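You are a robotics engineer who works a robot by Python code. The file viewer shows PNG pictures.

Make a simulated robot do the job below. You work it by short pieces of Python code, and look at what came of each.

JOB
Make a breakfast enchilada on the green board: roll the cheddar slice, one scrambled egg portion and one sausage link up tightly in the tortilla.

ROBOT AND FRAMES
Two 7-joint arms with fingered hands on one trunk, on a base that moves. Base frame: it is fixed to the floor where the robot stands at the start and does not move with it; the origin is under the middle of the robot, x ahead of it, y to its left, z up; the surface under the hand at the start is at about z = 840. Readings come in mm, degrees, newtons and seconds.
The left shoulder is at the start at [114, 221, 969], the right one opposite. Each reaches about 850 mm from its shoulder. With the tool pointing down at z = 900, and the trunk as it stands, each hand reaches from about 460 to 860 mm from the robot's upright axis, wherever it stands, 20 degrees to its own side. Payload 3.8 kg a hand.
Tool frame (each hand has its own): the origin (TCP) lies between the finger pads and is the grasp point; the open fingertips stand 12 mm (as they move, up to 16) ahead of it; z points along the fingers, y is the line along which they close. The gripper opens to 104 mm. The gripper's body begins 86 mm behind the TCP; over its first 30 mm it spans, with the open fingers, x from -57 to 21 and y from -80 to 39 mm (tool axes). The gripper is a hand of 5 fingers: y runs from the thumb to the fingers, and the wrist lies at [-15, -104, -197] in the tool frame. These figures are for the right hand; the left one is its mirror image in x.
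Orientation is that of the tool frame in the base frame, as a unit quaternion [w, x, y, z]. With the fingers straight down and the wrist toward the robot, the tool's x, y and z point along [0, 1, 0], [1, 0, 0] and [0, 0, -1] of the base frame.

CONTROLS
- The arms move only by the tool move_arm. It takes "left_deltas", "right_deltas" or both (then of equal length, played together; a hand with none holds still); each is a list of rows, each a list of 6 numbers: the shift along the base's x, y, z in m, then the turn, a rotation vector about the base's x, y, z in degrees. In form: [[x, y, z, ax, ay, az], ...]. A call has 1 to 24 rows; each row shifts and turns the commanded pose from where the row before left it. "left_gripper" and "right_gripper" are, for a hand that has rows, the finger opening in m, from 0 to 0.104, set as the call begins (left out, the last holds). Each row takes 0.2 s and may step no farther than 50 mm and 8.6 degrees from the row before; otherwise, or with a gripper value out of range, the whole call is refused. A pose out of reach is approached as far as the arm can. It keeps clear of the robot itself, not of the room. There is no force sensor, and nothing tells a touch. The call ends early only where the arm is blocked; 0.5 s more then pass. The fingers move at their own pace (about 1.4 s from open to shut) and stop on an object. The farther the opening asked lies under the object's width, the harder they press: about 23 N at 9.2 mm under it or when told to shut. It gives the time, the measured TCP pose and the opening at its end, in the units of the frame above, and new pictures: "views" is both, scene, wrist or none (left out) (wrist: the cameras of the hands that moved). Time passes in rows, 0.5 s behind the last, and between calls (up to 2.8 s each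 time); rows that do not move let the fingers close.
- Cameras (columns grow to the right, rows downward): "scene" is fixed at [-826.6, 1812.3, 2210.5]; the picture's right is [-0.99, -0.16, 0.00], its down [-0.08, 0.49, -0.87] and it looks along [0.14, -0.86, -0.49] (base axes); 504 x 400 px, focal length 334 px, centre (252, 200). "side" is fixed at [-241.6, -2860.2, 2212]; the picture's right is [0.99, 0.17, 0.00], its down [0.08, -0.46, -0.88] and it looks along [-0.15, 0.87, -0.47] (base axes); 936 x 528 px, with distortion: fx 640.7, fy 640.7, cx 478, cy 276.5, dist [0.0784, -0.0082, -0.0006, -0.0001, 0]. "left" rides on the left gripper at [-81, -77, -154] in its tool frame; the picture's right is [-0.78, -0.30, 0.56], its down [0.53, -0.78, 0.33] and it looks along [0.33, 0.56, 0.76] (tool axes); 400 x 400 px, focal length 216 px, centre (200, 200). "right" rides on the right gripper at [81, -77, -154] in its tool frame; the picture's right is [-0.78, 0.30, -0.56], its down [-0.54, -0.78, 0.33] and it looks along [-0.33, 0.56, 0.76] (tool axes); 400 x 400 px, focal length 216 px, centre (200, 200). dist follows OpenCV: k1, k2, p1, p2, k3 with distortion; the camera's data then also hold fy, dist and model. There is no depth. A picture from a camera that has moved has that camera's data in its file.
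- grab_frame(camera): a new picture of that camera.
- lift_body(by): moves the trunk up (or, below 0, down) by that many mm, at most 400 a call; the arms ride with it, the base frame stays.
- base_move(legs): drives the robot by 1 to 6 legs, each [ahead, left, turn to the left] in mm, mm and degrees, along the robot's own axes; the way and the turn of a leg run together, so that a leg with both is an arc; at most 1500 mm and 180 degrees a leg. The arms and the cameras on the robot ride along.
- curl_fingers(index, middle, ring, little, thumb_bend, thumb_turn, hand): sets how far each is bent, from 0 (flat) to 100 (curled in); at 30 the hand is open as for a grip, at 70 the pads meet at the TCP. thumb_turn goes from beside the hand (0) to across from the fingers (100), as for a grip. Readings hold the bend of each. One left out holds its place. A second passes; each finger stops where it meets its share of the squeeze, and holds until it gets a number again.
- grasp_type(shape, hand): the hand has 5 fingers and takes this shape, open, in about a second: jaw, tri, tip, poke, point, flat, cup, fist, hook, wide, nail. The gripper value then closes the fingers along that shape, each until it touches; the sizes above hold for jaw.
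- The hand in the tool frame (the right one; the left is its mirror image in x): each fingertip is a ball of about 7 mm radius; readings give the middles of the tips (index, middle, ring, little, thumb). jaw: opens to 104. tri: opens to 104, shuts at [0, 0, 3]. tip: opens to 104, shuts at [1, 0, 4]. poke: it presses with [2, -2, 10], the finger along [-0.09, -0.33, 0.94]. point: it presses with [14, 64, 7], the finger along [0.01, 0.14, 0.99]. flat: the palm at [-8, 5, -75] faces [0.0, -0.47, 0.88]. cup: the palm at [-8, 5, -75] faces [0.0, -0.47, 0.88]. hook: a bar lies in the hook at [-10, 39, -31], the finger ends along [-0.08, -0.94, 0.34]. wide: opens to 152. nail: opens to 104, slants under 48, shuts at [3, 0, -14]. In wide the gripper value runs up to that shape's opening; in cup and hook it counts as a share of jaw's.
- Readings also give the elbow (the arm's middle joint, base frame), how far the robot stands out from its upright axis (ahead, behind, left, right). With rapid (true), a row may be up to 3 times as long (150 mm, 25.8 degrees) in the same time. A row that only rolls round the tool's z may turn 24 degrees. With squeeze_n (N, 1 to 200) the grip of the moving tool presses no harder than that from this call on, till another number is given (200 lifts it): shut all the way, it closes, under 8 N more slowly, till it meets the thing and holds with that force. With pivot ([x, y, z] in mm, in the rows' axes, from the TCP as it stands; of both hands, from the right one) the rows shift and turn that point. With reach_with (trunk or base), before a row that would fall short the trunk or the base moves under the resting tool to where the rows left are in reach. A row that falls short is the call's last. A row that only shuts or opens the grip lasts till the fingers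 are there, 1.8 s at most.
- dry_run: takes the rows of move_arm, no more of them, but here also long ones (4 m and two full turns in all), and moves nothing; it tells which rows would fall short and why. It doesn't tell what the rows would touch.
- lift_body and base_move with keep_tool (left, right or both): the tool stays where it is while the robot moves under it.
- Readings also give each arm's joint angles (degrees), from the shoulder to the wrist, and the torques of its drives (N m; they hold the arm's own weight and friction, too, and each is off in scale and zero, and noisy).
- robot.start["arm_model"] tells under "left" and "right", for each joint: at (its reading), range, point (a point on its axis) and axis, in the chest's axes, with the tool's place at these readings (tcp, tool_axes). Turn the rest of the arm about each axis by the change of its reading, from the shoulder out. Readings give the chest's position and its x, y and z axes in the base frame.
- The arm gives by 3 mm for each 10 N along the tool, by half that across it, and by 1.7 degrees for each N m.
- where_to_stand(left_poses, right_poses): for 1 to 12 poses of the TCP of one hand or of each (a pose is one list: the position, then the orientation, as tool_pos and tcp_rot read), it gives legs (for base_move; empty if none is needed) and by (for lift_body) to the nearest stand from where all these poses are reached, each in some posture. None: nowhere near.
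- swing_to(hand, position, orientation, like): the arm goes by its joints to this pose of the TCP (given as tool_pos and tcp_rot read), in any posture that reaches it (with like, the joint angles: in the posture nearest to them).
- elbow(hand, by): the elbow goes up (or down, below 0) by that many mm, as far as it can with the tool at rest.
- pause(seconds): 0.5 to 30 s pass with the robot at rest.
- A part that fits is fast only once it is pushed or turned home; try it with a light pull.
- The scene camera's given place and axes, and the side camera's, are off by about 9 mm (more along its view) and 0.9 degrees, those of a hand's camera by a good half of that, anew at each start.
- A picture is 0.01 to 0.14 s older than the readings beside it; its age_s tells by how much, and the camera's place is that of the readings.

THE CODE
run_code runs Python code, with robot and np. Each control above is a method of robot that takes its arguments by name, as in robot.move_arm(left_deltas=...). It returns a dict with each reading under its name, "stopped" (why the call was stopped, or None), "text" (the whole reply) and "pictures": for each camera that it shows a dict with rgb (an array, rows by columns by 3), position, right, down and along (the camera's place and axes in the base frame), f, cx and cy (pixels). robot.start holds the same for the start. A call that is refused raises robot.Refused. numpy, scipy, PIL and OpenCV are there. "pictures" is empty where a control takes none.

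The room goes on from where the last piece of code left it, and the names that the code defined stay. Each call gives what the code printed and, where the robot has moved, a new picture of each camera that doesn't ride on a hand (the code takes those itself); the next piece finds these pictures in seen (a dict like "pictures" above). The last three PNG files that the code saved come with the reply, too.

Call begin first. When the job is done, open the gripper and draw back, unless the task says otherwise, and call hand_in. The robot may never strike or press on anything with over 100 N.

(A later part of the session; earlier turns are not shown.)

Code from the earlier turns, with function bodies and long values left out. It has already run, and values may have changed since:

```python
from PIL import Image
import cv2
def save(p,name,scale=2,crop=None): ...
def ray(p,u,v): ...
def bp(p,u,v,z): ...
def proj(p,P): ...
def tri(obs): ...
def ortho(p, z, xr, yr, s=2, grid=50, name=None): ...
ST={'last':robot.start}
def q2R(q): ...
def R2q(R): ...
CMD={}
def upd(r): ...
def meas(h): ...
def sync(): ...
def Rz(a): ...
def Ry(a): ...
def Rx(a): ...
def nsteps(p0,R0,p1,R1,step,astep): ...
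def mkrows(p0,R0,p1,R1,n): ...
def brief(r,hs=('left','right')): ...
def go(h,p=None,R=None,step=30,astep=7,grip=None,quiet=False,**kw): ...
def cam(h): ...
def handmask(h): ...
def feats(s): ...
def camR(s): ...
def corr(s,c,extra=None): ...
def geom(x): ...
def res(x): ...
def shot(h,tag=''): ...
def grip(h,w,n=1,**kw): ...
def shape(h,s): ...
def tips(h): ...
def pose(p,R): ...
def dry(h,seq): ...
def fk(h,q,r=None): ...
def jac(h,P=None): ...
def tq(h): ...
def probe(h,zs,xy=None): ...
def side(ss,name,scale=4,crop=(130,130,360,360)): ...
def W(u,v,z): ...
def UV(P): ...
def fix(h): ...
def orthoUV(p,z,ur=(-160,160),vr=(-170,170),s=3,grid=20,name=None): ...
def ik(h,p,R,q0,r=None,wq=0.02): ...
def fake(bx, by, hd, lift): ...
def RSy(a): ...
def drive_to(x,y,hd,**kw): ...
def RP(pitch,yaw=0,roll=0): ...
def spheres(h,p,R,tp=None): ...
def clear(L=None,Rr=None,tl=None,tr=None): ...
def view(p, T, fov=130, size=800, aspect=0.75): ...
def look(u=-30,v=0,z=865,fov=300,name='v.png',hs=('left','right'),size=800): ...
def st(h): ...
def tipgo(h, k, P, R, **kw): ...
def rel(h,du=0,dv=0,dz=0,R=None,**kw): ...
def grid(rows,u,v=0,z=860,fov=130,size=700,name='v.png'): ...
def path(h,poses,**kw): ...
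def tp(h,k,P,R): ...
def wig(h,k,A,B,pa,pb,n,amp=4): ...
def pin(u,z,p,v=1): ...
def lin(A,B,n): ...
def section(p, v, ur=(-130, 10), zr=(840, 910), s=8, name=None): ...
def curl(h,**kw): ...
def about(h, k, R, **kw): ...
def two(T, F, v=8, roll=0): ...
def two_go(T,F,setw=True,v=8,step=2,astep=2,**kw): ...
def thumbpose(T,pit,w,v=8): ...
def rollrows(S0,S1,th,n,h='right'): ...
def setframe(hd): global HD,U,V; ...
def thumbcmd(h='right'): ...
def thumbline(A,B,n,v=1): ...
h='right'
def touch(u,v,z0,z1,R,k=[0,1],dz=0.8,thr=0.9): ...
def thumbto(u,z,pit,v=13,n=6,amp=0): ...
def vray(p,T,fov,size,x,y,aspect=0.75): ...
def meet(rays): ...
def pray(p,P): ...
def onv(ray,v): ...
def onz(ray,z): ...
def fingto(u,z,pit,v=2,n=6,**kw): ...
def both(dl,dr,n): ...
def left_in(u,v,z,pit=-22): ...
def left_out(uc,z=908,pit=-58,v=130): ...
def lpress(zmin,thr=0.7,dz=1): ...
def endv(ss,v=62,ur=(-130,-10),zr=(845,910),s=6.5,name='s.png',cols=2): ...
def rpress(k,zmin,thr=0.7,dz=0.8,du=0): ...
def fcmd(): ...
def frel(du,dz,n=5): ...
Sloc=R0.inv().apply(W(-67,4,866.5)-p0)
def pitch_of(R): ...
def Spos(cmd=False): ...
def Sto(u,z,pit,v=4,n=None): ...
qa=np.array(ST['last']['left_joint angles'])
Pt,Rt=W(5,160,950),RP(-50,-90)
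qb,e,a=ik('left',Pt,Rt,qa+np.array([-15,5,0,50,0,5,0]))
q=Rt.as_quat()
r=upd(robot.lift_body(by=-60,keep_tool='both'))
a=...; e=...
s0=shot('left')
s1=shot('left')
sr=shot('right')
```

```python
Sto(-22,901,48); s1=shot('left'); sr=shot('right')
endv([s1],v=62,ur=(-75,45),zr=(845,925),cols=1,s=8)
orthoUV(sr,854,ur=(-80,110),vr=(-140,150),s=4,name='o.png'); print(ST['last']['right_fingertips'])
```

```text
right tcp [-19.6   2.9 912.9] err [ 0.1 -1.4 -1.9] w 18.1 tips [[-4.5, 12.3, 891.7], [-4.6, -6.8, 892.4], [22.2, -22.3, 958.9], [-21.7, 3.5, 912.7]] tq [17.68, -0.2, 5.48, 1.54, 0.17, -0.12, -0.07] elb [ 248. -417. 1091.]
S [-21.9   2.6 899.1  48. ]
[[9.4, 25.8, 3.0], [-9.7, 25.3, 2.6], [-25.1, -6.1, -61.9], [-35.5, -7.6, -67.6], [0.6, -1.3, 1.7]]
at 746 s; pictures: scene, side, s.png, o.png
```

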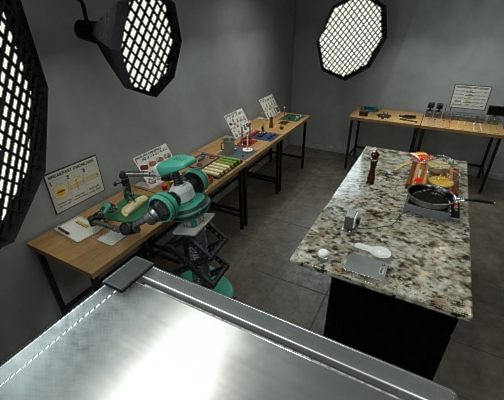

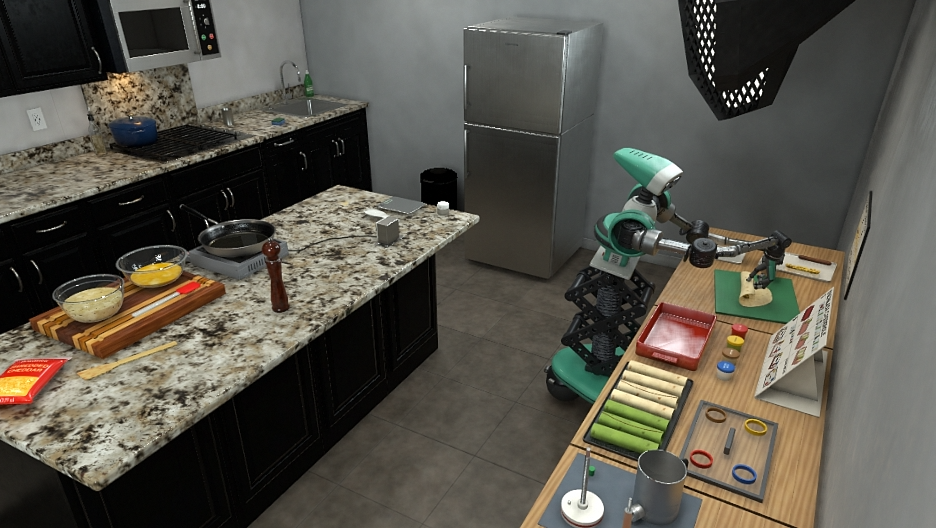

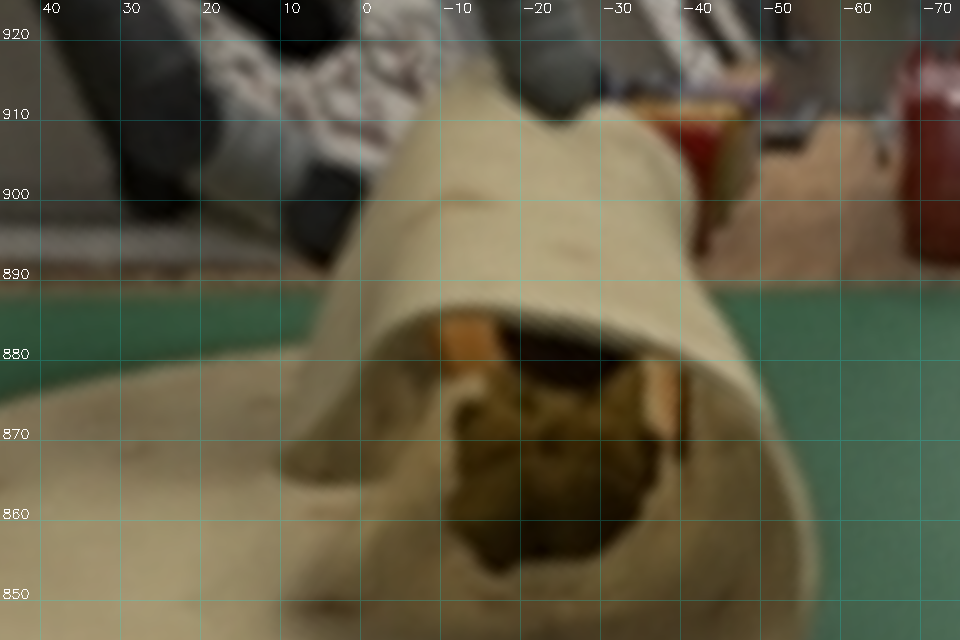

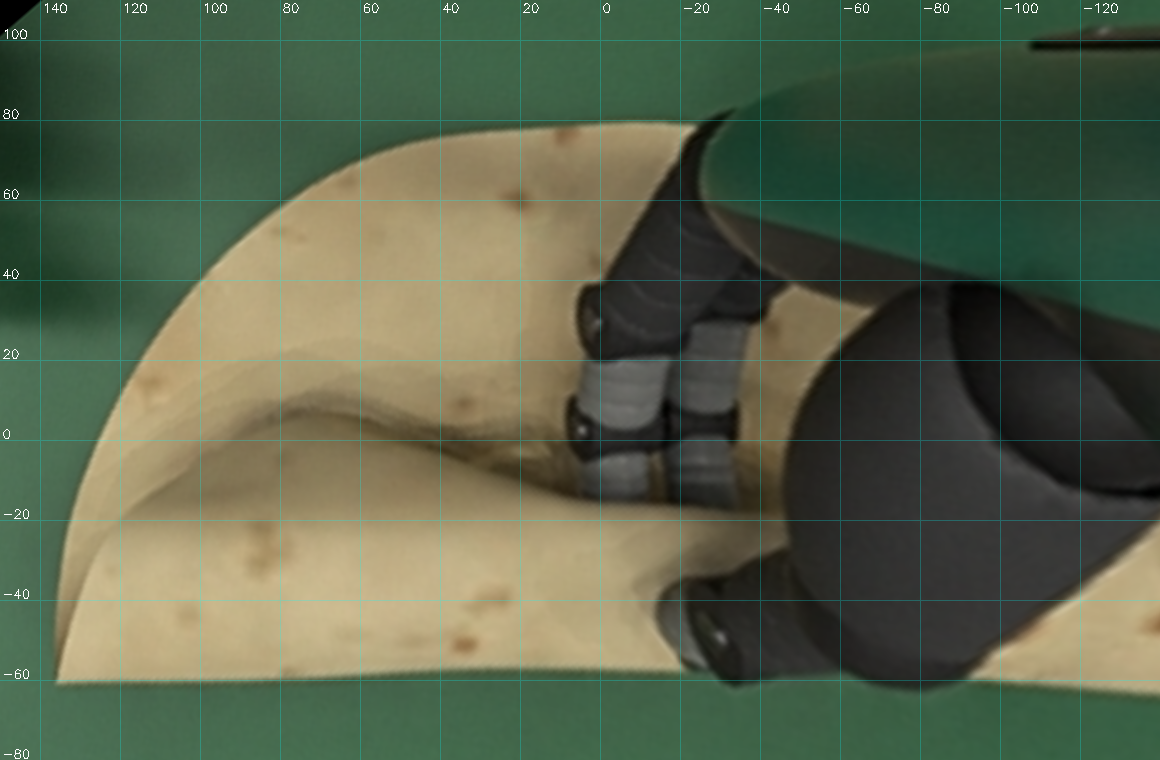

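```python
b=ST['last']['right_bend']; print(b)
curl(h,index=b[0],middle=b[1],thumb_bend=min(b[4],80)-4); st(h); print(ST['last']['right_bend'],ST['last']['right_fingertips'])
s1=shot('left'); sr=shot('right')
endv([s1],v=62,ur=(-75,45),zr=(845,925),cols=1,s=8); grid([[sr]],-15,0,880,fov=200,size=800)
```

```text
[56.0, 57.0, 100.0, 100.0, 75.0, 100.0]
right tcp [-19.8   2.8 912.9] err [-0.1 -1.5 -1.9] w 15.4 tips [[-5.1, 10.0, 893.0], [-5.5, -7.7, 892.1], [22.0, -22.5, 958.9], [-25.3, 3.3, 915.4]] tq [18.3, -0.63, 5.65, 1.29, 0.18, -0.19, 0.01] elb [ 248. -417. 1091.]
[57.0, 57.0, 100.0, 100.0, 71.0, 100.0] [[7.3, 24.6, 2.4], [-10.4, 25.0, 3.3], [-25.1, -6.1, -61.9], [-35.5, -7.6, -67.6], [0.5, -5.5, 2.4]]
at 749 s; pictures: scene, side, s.png, v.png
```

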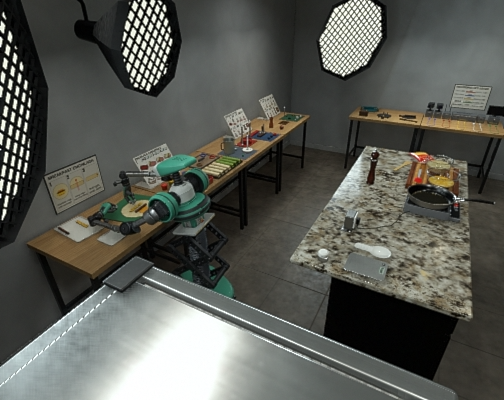

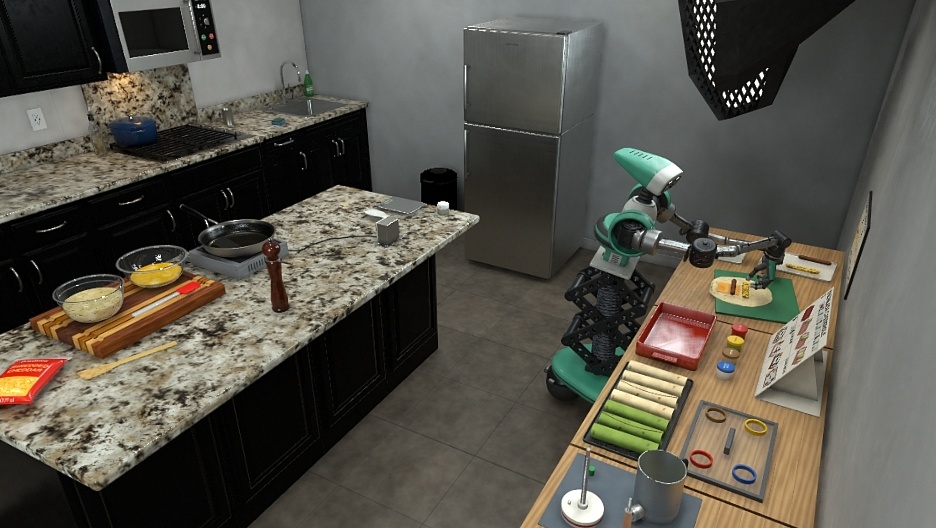

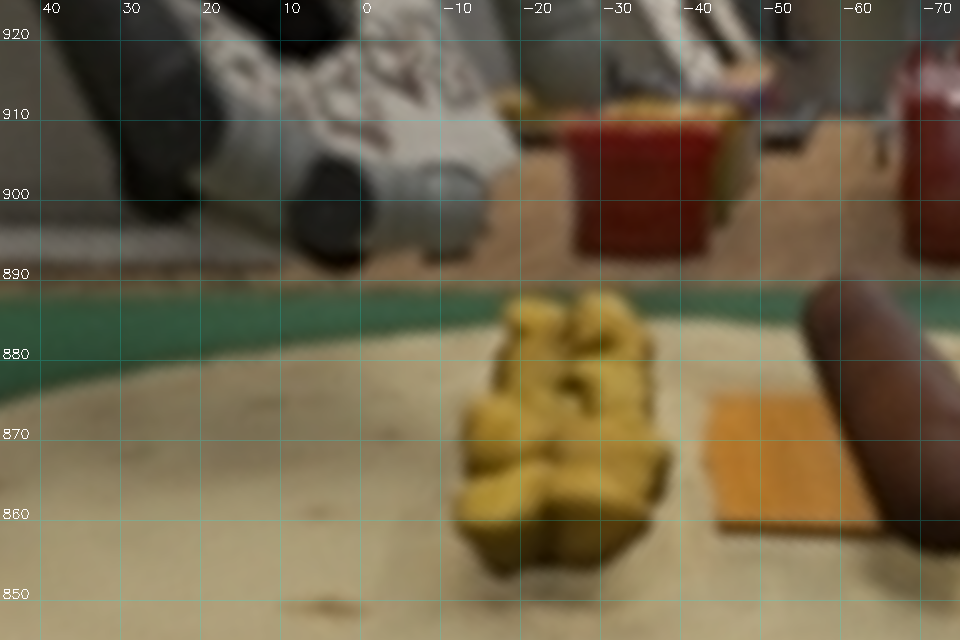

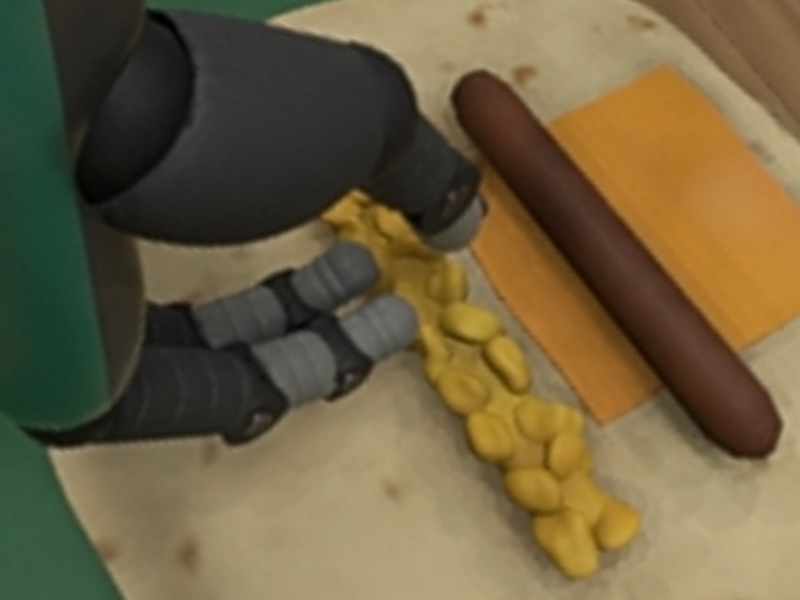

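```python
import inspect
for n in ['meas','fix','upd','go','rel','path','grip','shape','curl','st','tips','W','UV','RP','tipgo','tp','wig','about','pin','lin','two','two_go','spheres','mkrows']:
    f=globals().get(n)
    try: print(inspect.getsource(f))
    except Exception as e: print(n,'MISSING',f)
a=shot('left'); b=shot('right')
sc=robot.grab_frame(camera='side')
print(type(sc), list(sc.keys()))
Image.fromarray(np.hstack([cv2.resize(a['rgb'],None,fx=2,fy=2,interpolation=cv2.INTER_CUBIC),cv2.resize(b['rgb'],None,fx=2,fy=2,interpolation=cv2.INTER_CUBIC)])).save('w.png')
st('left'); st('right')
```

```text
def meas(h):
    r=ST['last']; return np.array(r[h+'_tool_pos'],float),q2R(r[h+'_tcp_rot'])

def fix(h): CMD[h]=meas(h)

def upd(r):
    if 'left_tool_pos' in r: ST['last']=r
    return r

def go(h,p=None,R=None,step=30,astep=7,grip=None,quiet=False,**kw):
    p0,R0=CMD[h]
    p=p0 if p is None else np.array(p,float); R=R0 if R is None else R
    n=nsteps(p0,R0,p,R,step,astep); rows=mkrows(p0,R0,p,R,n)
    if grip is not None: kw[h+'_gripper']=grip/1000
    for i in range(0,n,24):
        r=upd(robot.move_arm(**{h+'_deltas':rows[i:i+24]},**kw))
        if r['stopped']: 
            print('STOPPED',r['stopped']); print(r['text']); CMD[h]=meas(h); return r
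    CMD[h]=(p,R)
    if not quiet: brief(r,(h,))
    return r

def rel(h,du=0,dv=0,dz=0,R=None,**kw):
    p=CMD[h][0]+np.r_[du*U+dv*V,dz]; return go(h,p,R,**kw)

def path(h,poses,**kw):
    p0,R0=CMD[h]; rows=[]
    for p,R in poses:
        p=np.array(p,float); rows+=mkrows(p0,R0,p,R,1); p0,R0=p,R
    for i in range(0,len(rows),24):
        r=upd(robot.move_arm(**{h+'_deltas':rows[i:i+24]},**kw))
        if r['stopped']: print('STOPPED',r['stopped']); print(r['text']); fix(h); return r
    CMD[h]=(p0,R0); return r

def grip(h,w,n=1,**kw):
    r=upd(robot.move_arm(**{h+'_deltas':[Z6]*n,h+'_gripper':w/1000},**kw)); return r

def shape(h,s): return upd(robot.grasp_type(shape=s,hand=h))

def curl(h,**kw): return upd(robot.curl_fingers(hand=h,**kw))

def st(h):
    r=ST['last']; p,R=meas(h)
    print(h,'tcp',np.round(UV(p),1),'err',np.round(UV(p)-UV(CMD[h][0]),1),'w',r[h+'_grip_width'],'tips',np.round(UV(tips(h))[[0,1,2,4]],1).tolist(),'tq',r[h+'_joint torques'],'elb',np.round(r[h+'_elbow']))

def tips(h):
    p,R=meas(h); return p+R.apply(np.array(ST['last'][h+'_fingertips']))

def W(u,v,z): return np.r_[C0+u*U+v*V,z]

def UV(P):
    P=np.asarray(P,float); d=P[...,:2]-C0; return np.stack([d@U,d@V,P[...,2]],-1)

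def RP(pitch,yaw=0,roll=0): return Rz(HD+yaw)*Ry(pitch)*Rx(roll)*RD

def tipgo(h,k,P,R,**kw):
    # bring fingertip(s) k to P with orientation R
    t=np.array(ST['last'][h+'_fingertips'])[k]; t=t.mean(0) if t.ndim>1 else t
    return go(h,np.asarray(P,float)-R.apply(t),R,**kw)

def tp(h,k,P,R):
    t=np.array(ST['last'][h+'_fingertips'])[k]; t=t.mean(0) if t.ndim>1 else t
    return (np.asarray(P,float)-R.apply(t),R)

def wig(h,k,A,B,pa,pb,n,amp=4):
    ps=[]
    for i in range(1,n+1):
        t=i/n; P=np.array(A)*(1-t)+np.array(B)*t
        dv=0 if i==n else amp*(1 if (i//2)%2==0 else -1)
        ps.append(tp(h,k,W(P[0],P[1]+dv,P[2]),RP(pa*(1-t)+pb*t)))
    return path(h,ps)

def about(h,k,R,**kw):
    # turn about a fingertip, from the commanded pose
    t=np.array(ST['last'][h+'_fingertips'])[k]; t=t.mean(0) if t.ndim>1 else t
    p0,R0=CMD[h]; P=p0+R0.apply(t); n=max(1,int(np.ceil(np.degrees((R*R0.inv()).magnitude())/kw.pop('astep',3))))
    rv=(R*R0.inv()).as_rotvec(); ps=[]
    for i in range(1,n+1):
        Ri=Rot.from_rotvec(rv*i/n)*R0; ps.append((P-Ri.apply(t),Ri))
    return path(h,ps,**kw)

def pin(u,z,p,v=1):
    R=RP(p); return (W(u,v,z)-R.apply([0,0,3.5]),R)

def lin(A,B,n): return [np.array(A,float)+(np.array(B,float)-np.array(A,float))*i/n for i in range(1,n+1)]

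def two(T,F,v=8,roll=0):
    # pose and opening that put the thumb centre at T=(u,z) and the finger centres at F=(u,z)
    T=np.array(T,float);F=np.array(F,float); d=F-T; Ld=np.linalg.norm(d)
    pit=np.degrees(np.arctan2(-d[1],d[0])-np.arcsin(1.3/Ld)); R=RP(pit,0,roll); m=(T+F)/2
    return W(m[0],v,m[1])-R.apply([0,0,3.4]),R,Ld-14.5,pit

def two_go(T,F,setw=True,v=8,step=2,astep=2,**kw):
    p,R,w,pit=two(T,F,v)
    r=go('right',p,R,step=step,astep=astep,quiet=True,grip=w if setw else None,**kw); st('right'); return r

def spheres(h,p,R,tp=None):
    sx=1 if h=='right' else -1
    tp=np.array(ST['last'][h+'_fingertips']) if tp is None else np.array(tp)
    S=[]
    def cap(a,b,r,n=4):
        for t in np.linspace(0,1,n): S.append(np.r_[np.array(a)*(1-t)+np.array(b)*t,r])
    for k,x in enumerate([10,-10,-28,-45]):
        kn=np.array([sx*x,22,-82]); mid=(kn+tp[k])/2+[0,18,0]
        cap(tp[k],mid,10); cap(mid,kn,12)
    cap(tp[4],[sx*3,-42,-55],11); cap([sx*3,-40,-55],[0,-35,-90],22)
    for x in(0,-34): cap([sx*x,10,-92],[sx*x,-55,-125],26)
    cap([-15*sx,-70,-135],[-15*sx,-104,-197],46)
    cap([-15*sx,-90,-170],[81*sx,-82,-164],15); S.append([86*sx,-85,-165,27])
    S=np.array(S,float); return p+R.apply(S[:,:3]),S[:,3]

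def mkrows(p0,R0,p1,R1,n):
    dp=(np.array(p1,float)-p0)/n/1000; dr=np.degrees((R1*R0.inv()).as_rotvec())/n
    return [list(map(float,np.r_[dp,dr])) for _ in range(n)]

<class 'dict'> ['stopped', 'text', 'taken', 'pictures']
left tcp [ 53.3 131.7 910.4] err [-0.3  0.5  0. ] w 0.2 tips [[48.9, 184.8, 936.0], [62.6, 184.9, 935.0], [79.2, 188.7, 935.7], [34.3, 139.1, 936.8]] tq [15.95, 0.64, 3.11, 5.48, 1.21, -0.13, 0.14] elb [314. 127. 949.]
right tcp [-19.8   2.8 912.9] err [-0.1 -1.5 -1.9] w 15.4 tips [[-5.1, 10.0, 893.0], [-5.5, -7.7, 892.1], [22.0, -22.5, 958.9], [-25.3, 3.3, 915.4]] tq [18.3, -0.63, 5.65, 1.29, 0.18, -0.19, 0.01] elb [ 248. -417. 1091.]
at 749 s; pictures: w.png
```

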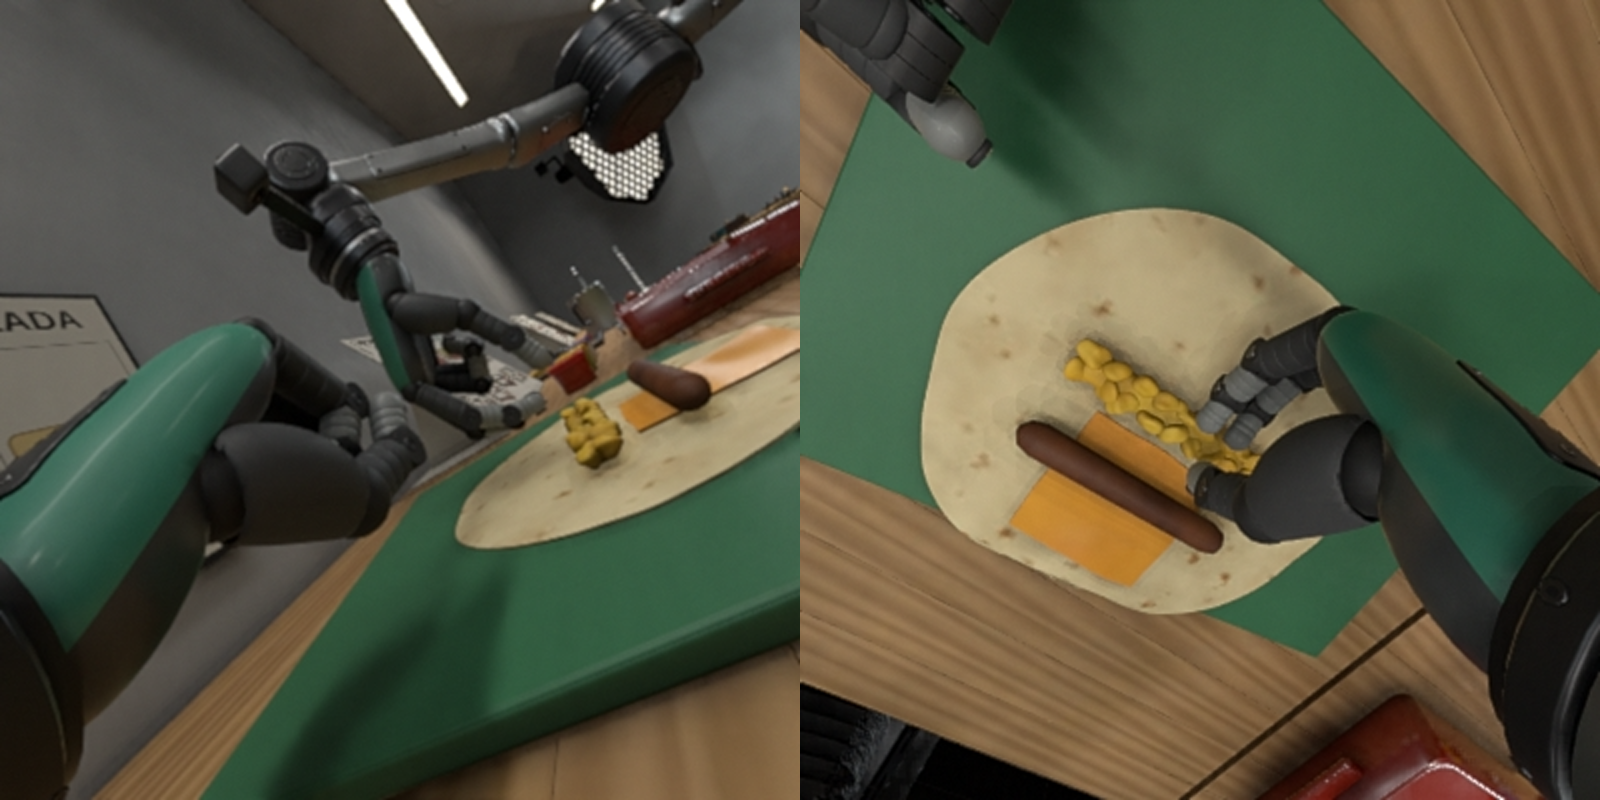

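```python
h='right'
fix('right'); fix('left')
rel(h,dz=30,step=10,quiet=True)
go(h,W(-30,-30,960),RP(10),step=15,astep=5,quiet=True); st(h); print(clear())
a=shot('right'); b=shot('left')
im1=orthoUV(a,854,ur=(-190,110),vr=(-150,160),s=2.6)
im2=orthoUV(a,867,ur=(-190,110),vr=(-150,160),s=2.6)
Image.fromarray(np.hstack([im1,im2])).save('o.png')
print(ST['last']['text'])
```

```text
right tcp [-28.9 -29.4 959.3] err [ 1.1  0.6 -0.7] w 15.3 tips [[-4.9, -23.2, 952.0], [-4.8, -39.6, 951.9], [-24.5, -54.2, 1021.5], [-34.8, -28.9, 957.8]] tq [14.48, -0.04, 7.96, 0.28, -0.53, 0.28, 0.01] elb [ 174. -537. 1106.]
(147, 32, 1, 876, 942)
time_s: 751.9
left_tool_pos: [579.2, -157.1, 910.0]
left_tcp_rot: [0.483, 0.87, -0.084, -0.05]
left_grip_width: 0.2
left_shape: fist
left_bend: [100.0, 100.0, 100.0, 100.0, 86.0, 85.0]
left_fingertips: [[-4.7, -6.5, -58.6], [9.0, -7.3, -58.2], [25.6, -8.7, -61.9], [37.1, -10.2, -67.5], [-19.1, 18.4, -20.1]]
left_joint angles: [60.9, 17.1, -20.4, 43.9, 121.5, -87.0, -89.3]
left_joint torques: [15.81, 1.32, 3.08, 5.47, 1.19, -0.09, 0.13]
left_elbow: [317.1, 127.1, 946.4]
right_tool_pos: [468.0, -299.3, 959.3]
right_tcp_rot: [-0.063, 0.767, 0.636, -0.055]
right_grip_width: 15.3
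right_shape: fingers
right_bend: [57.0, 57.0, 100.0, 100.0, 71.0, 100.0]
right_fingertips: [[6.0, 24.9, 3.2], [-10.4, 25.0, 3.3], [-25.1, -6.1, -61.9], [-35.5, -7.6, -67.6], [0.5, -5.5, 2.4]]
right_joint angles: [98.8, 38.2, -77.3, 103.2, 66.9, -88.4, 60.3]
right_joint torques: [14.48, -0.04, 7.96, 0.28, -0.53, 0.28, 0.01]
right_elbow: [174.3, -537.3, 1105.8]
right joints allow a turn about the tool's z of: [120.0, -130.0]
trunk travel left (down, up): [-188.0, 268.0]
robot x, y, heading: [-44.9, -91.8, -13.2]
stands out: [679.0, 347.0, 358.0, 449.0]
chest position: [-18.9, -100.1, 1115.0]
chest axes: [[0.9566, -0.2239, -0.1864], [0.2279, 0.9737, 0.0003], [0.1814, -0.0428, 0.9825]]
at 752 s; pictures: scene, side, o.png
```

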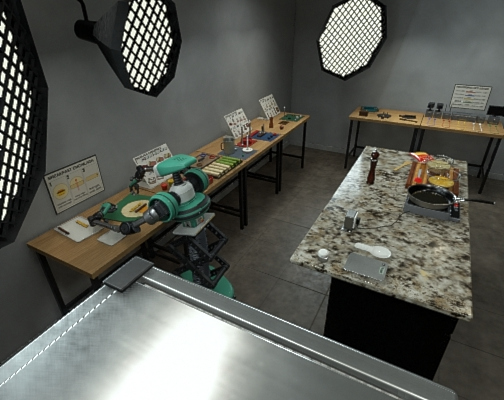

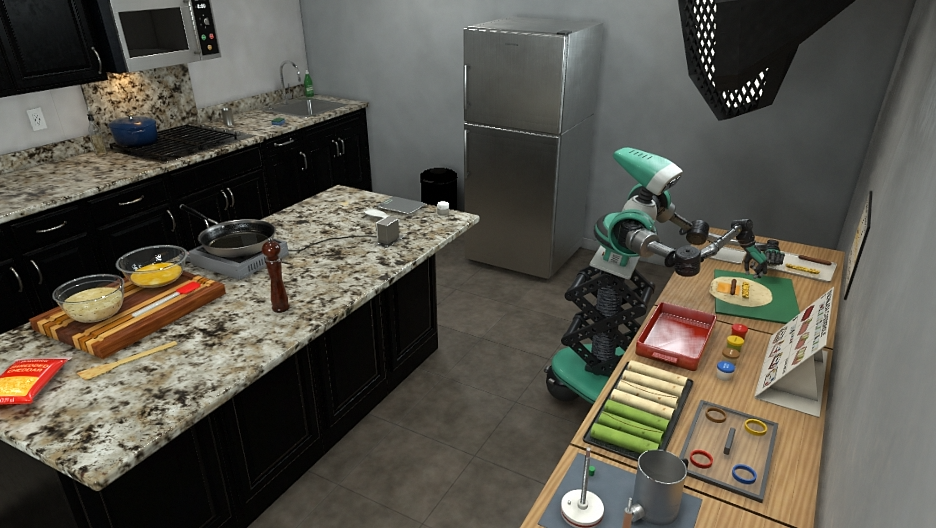

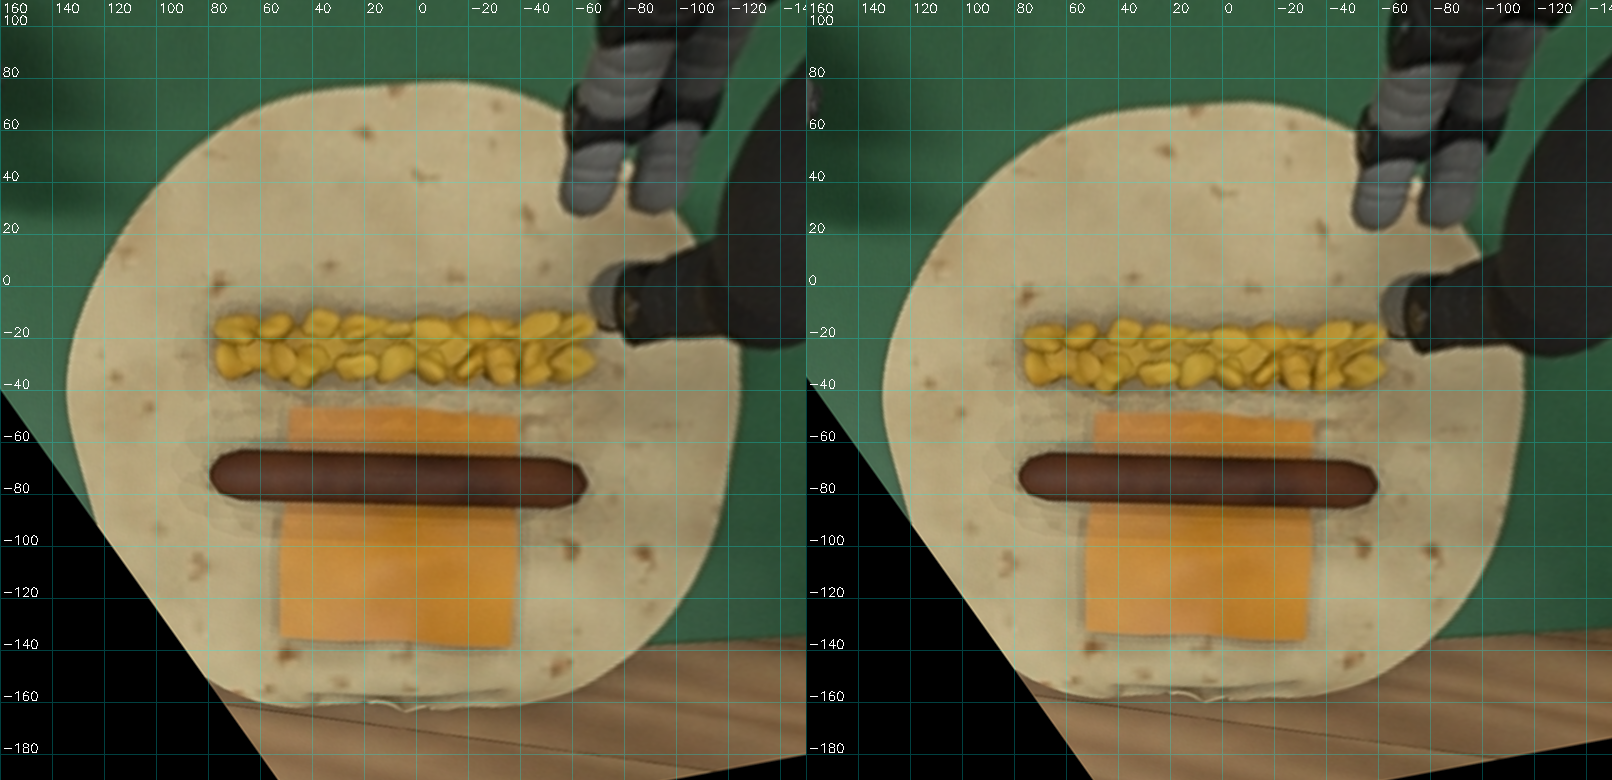

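```python
go('left',W(0,132,912),RP(-58,-90),step=10,quiet=True); st('left')
r=upd(robot.lift_body(by=65,keep_tool='both')); print(r['stopped'],r['chest position'])
fix('left'); fix('right')
go('left',W(-35,132,910),RP(-58,-90),step=10,quiet=True); st('left'); print(ST['last']['left_joint angles'])
go(h,W(-120,-20,940),RP(-20),step=15,astep=5,quiet=True); st(h); print(clear(), ST['last']['right_joint angles'])
a=shot('right'); b=shot('left')
Image.fromarray(np.hstack([view(b,W(-110,0,860),200,800),view(a,W(-140,10,855),200,800)])).save('v.png')
```

```text
left tcp [-2.000e-01  1.332e+02  9.118e+02] err [-0.2  1.2 -0.2] w 0.2 tips [[-5.0, 186.4, 937.2], [8.7, 186.5, 936.3], [25.3, 190.4, 937.1], [-19.3, 140.5, 938.0]] tq [12.91, 1.17, 4.07, 5.43, 1.2, -0.01, 0.11] elb [273. 171. 903.]
None [-39.1, -95.9, 1180.0]
left tcp [-36.6 131.5 912.8] err [-1.6 -0.5  2.8] w 0.2 tips [[-41.4, 184.7, 938.2], [-27.7, 184.9, 937.3], [-11.1, 188.8, 938.1], [-55.7, 138.9, 939.0]] tq [13.44, 1.3, 3.61, 5.08, 1.23, -0.24, 0.1] elb [233. 168. 954.]
[37.8, 21.8, -19.1, 63.4, 123.3, -81.8, -91.1]
right tcp [-120.2  -21.2  939.6] err [-0.2 -1.2 -0.4] w 15.3 tips [[-95.6, -15.3, 945.1], [-95.6, -31.7, 945.0], [-147.1, -46.1, 995.8], [-124.5, -20.7, 935.5]] tq [11.3, 0.1, 7.4, 1.67, -0.94, 0.01, -0.02] elb [  99. -563. 1120.]
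(138, 32, 0, 876, 925) [82.1, 49.7, -94.5, 136.4, 15.3, -84.3, 90.8]
at 758 s; pictures: scene, side, v.png
```

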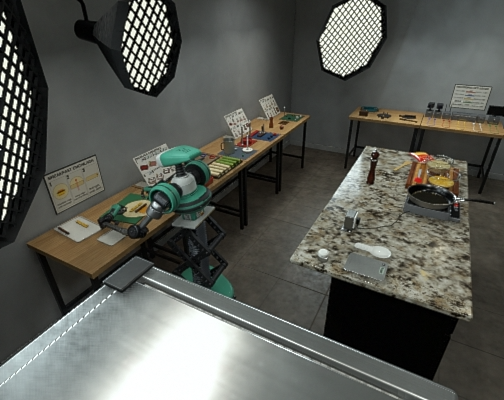

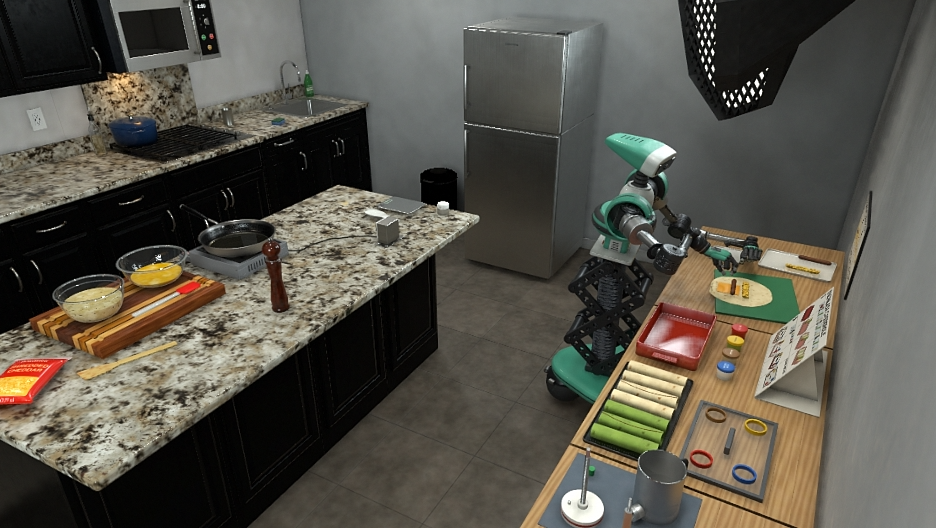

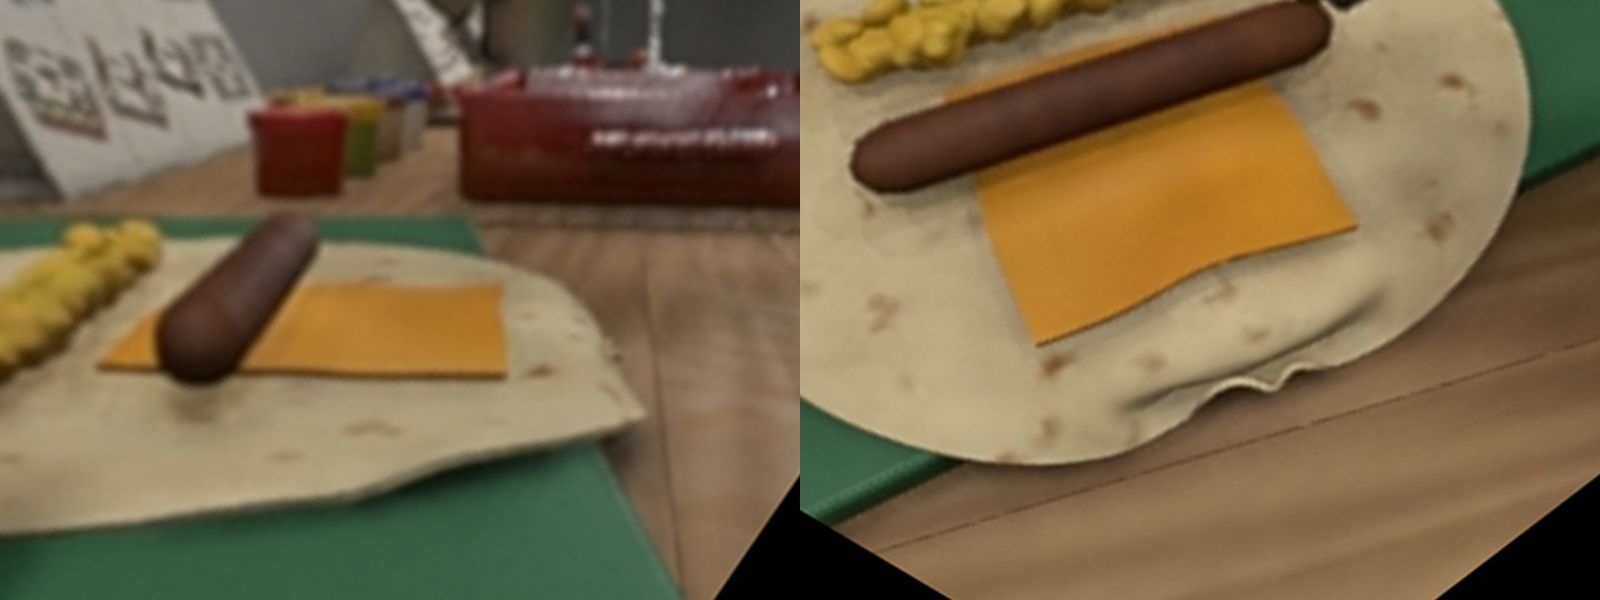

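```python
im1=orthoUV(a,851,ur=(-190,-50),vr=(-130,130),s=5,grid=10,name='o.png')
endv([b],v=50,ur=(-190,-40),zr=(835,895),s=8,cols=1)
```

```text
at 758 s; pictures: o.png, s.png
```

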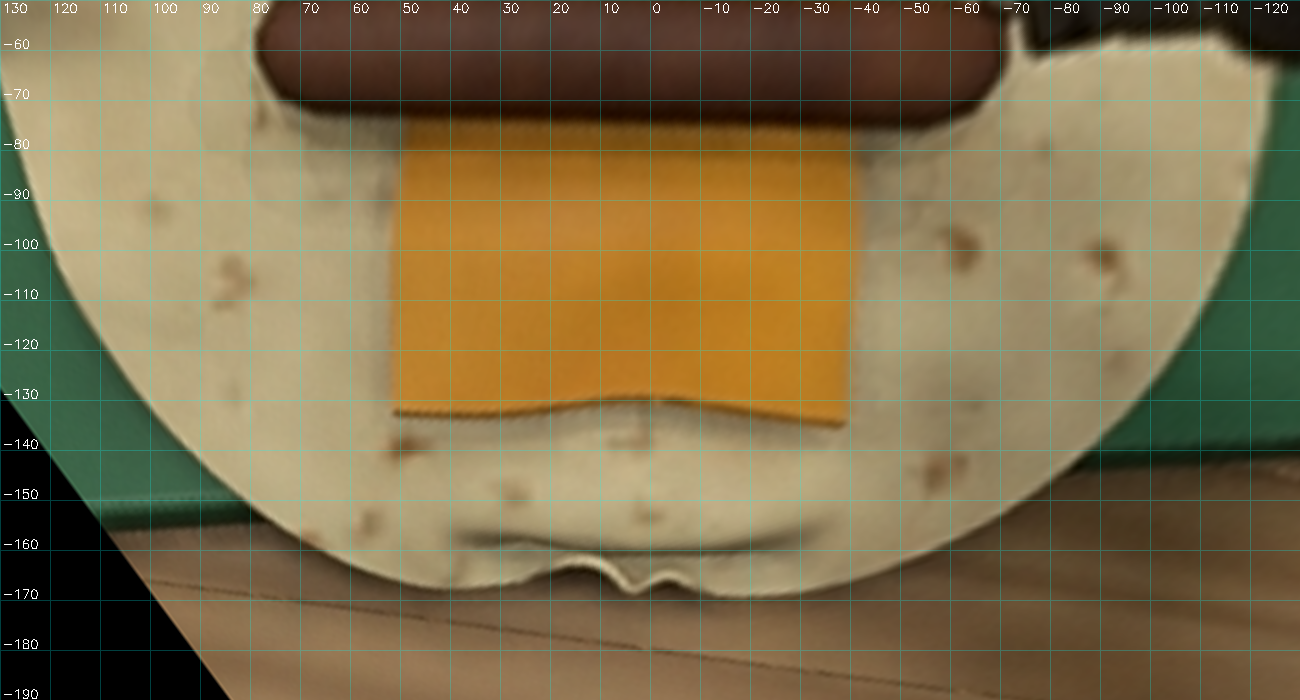

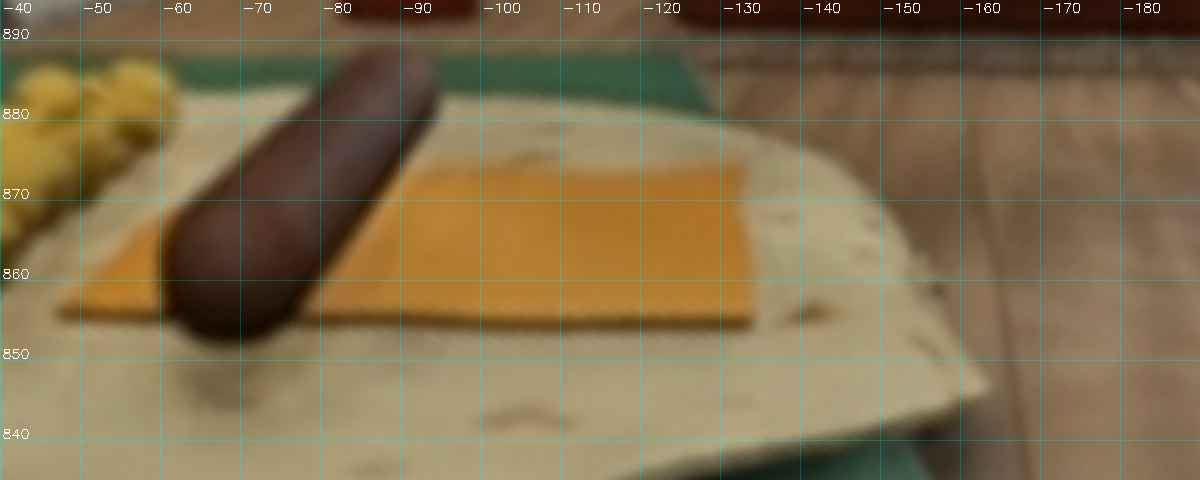

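```python
curl(h,index=33,middle=33,thumb_bend=61); fix(h); print(ST['last']['right_fingertips'])
thumbto(-156,880,-34,v=-100,n=10); print(ST['last']['right_joint angles'])
thumbto(-154,858,-34,v=-100,n=8)
thumbto(-153,850.5,-34,v=-100,n=6); print(ST['last']['right_joint angles'])
a=shot('right'); b=shot('left')
Image.fromarray(np.hstack([view(b,W(-140,-40,860),200,800),view(a,W(-145,-60,855),160,800)])).save('v.png')
```

```text
[[5.6, 34.6, 5.0], [-11.4, 34.8, 4.4], [-25.1, -6.1, -61.9], [-35.5, -7.6, -67.6], [-0.5, -12.0, 1.4]]
right tcp [-147.6 -100.1  888.2] err [-0.8 -0.6  0.3] w 52.3 tips [[-105.9, -94.2, 910.4], [-99.5, -111.0, 915.9], [-187.3, -125.4, 936.0], [-161.7, -101.1, 875.5]] tq [7.56, 2.19, 5.45, 3.57, -1.04, -0.25, 0.05] elb [   4. -601. 1106.]
[70.6, 68.2, -108.4, 140.6, -25.3, -73.4, 103.2]
right tcp [-139.5  -98.1  871.7] err [0.3 1.  1. ] w 58.6 tips [[-93.3, -91.9, 898.7], [-91.5, -109.1, 899.4], [-179.2, -123.4, 919.5], [-153.7, -98.8, 858.4]] tq [7.78, 2.65, 5.55, 4.4, -1.01, -0.36, -0.02] elb [   9. -594. 1103.]
right tcp [-137.2  -99.   864.6] err [1.6 0.4 0.8] w 60.4 tips [[-89.1, -92.7, 892.5], [-89.1, -109.9, 892.3], [-176.9, -124.3, 912.4], [-151.4, -99.7, 851.3]] tq [8.25, 2.76, 5.67, 3.91, -0.99, -0.34, -0.02] elb [  13. -594. 1099.]
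[68.3, 65.2, -108.5, 135.8, -27.5, -72.6, 105.3]
at 766 s; pictures: scene, side, v.png
```

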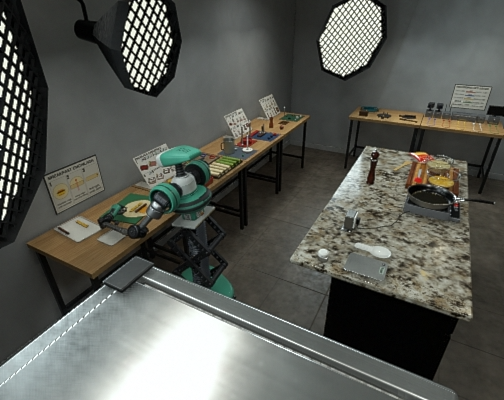

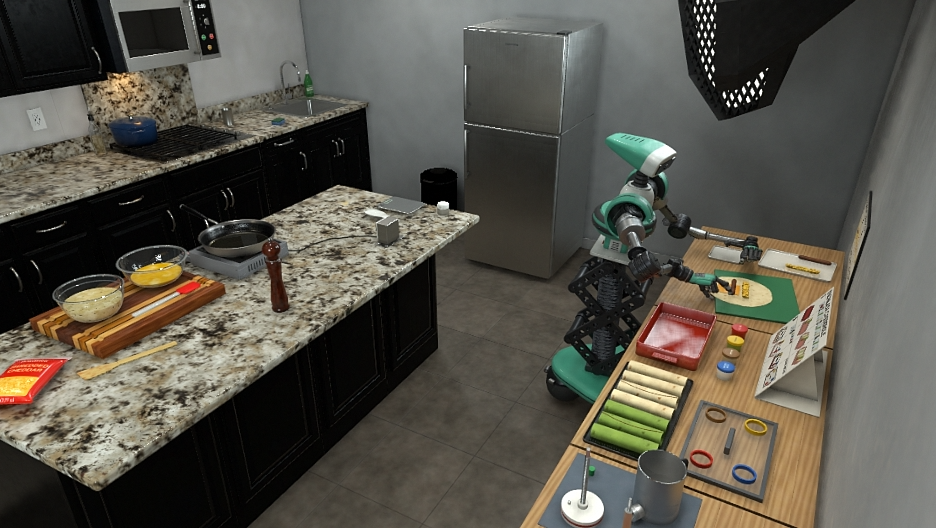

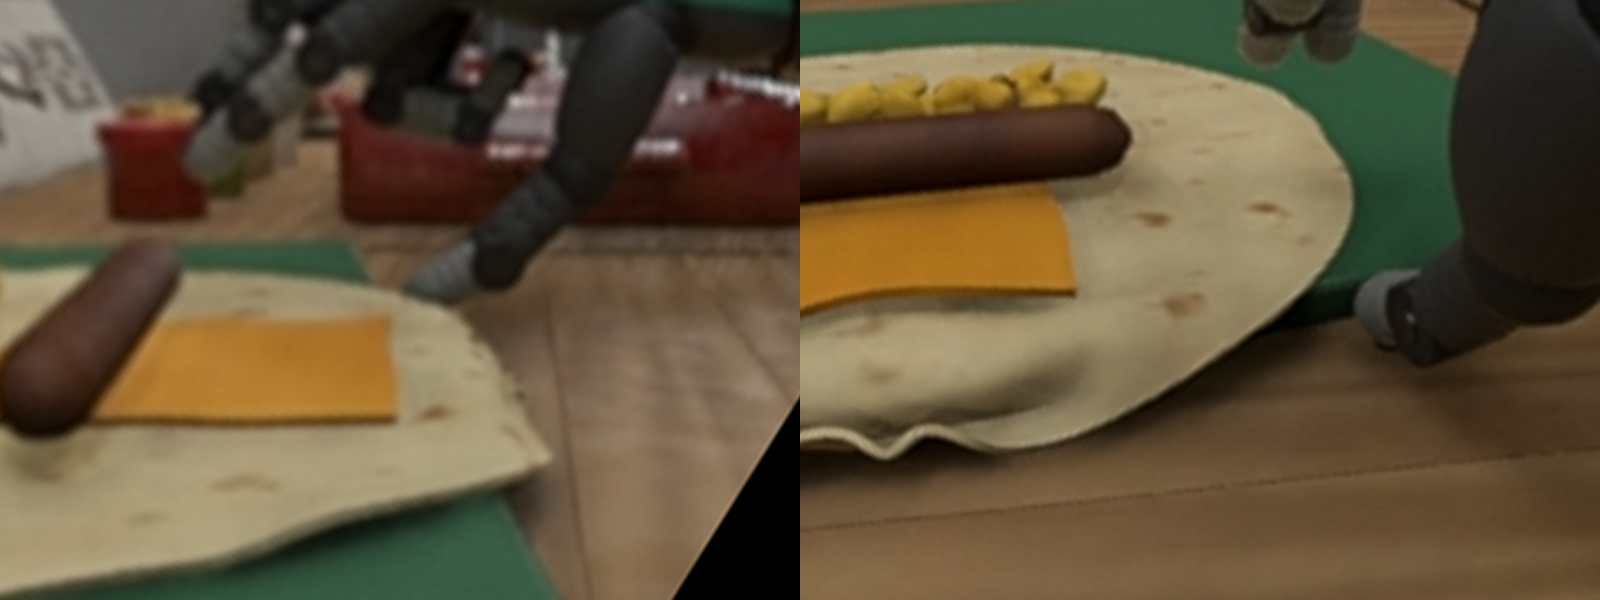

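```python
thumbto(-153.5,849,-34,v=-92,n=4)
thumbto(-155,849,-34,v=-65,n=14)
a=shot('right'); b=shot('left')
thumbto(-156,849.3,-34,v=-40,n=12)
a2=shot('right'); b2=shot('left')
Image.fromarray(np.vstack([np.hstack([view(x,W(-140,-40,860),200,700),view(y,W(-145,-40,855),160,700)]) for x,y in((b,a),(b2,a2))])).save('v.png')
```

```text
right tcp [-137.3  -89.4  862.1] err [ 2.1  2.  -0.2] w 60.0 tips [[-89.2, -83.2, 890.0], [-89.2, -100.4, 889.8], [-176.9, -114.7, 909.9], [-151.7, -90.0, 848.5]] tq [8.04, 1.82, 5.56, 3.73, -0.91, -0.41, -0.04] elb [  22. -592. 1098.]
right tcp [-139.4  -62.5  862.1] err [ 1.   2.  -0.4] w 60.9 tips [[-91.3, -56.2, 890.0], [-91.4, -73.4, 889.8], [-179.1, -87.7, 909.9], [-154.5, -63.5, 848.1]] tq [7.94, 1.21, 5.18, 3.76, -0.82, -0.2, -0.01] elb [  49. -580. 1081.]
right tcp [-139.8  -36.1  863.1] err [ 1.1  2.9 -0.1] w 62.5 tips [[-91.7, -29.9, 891.0], [-91.7, -47.1, 890.8], [-179.4, -61.4, 910.9], [-156.9, -37.3, 849.4]] tq [8.69, 1.34, 5.55, 3.6, -0.9, -0.14, 0.02] elb [  72. -564. 1068.]
at 773 s; pictures: scene, side, v.png
```

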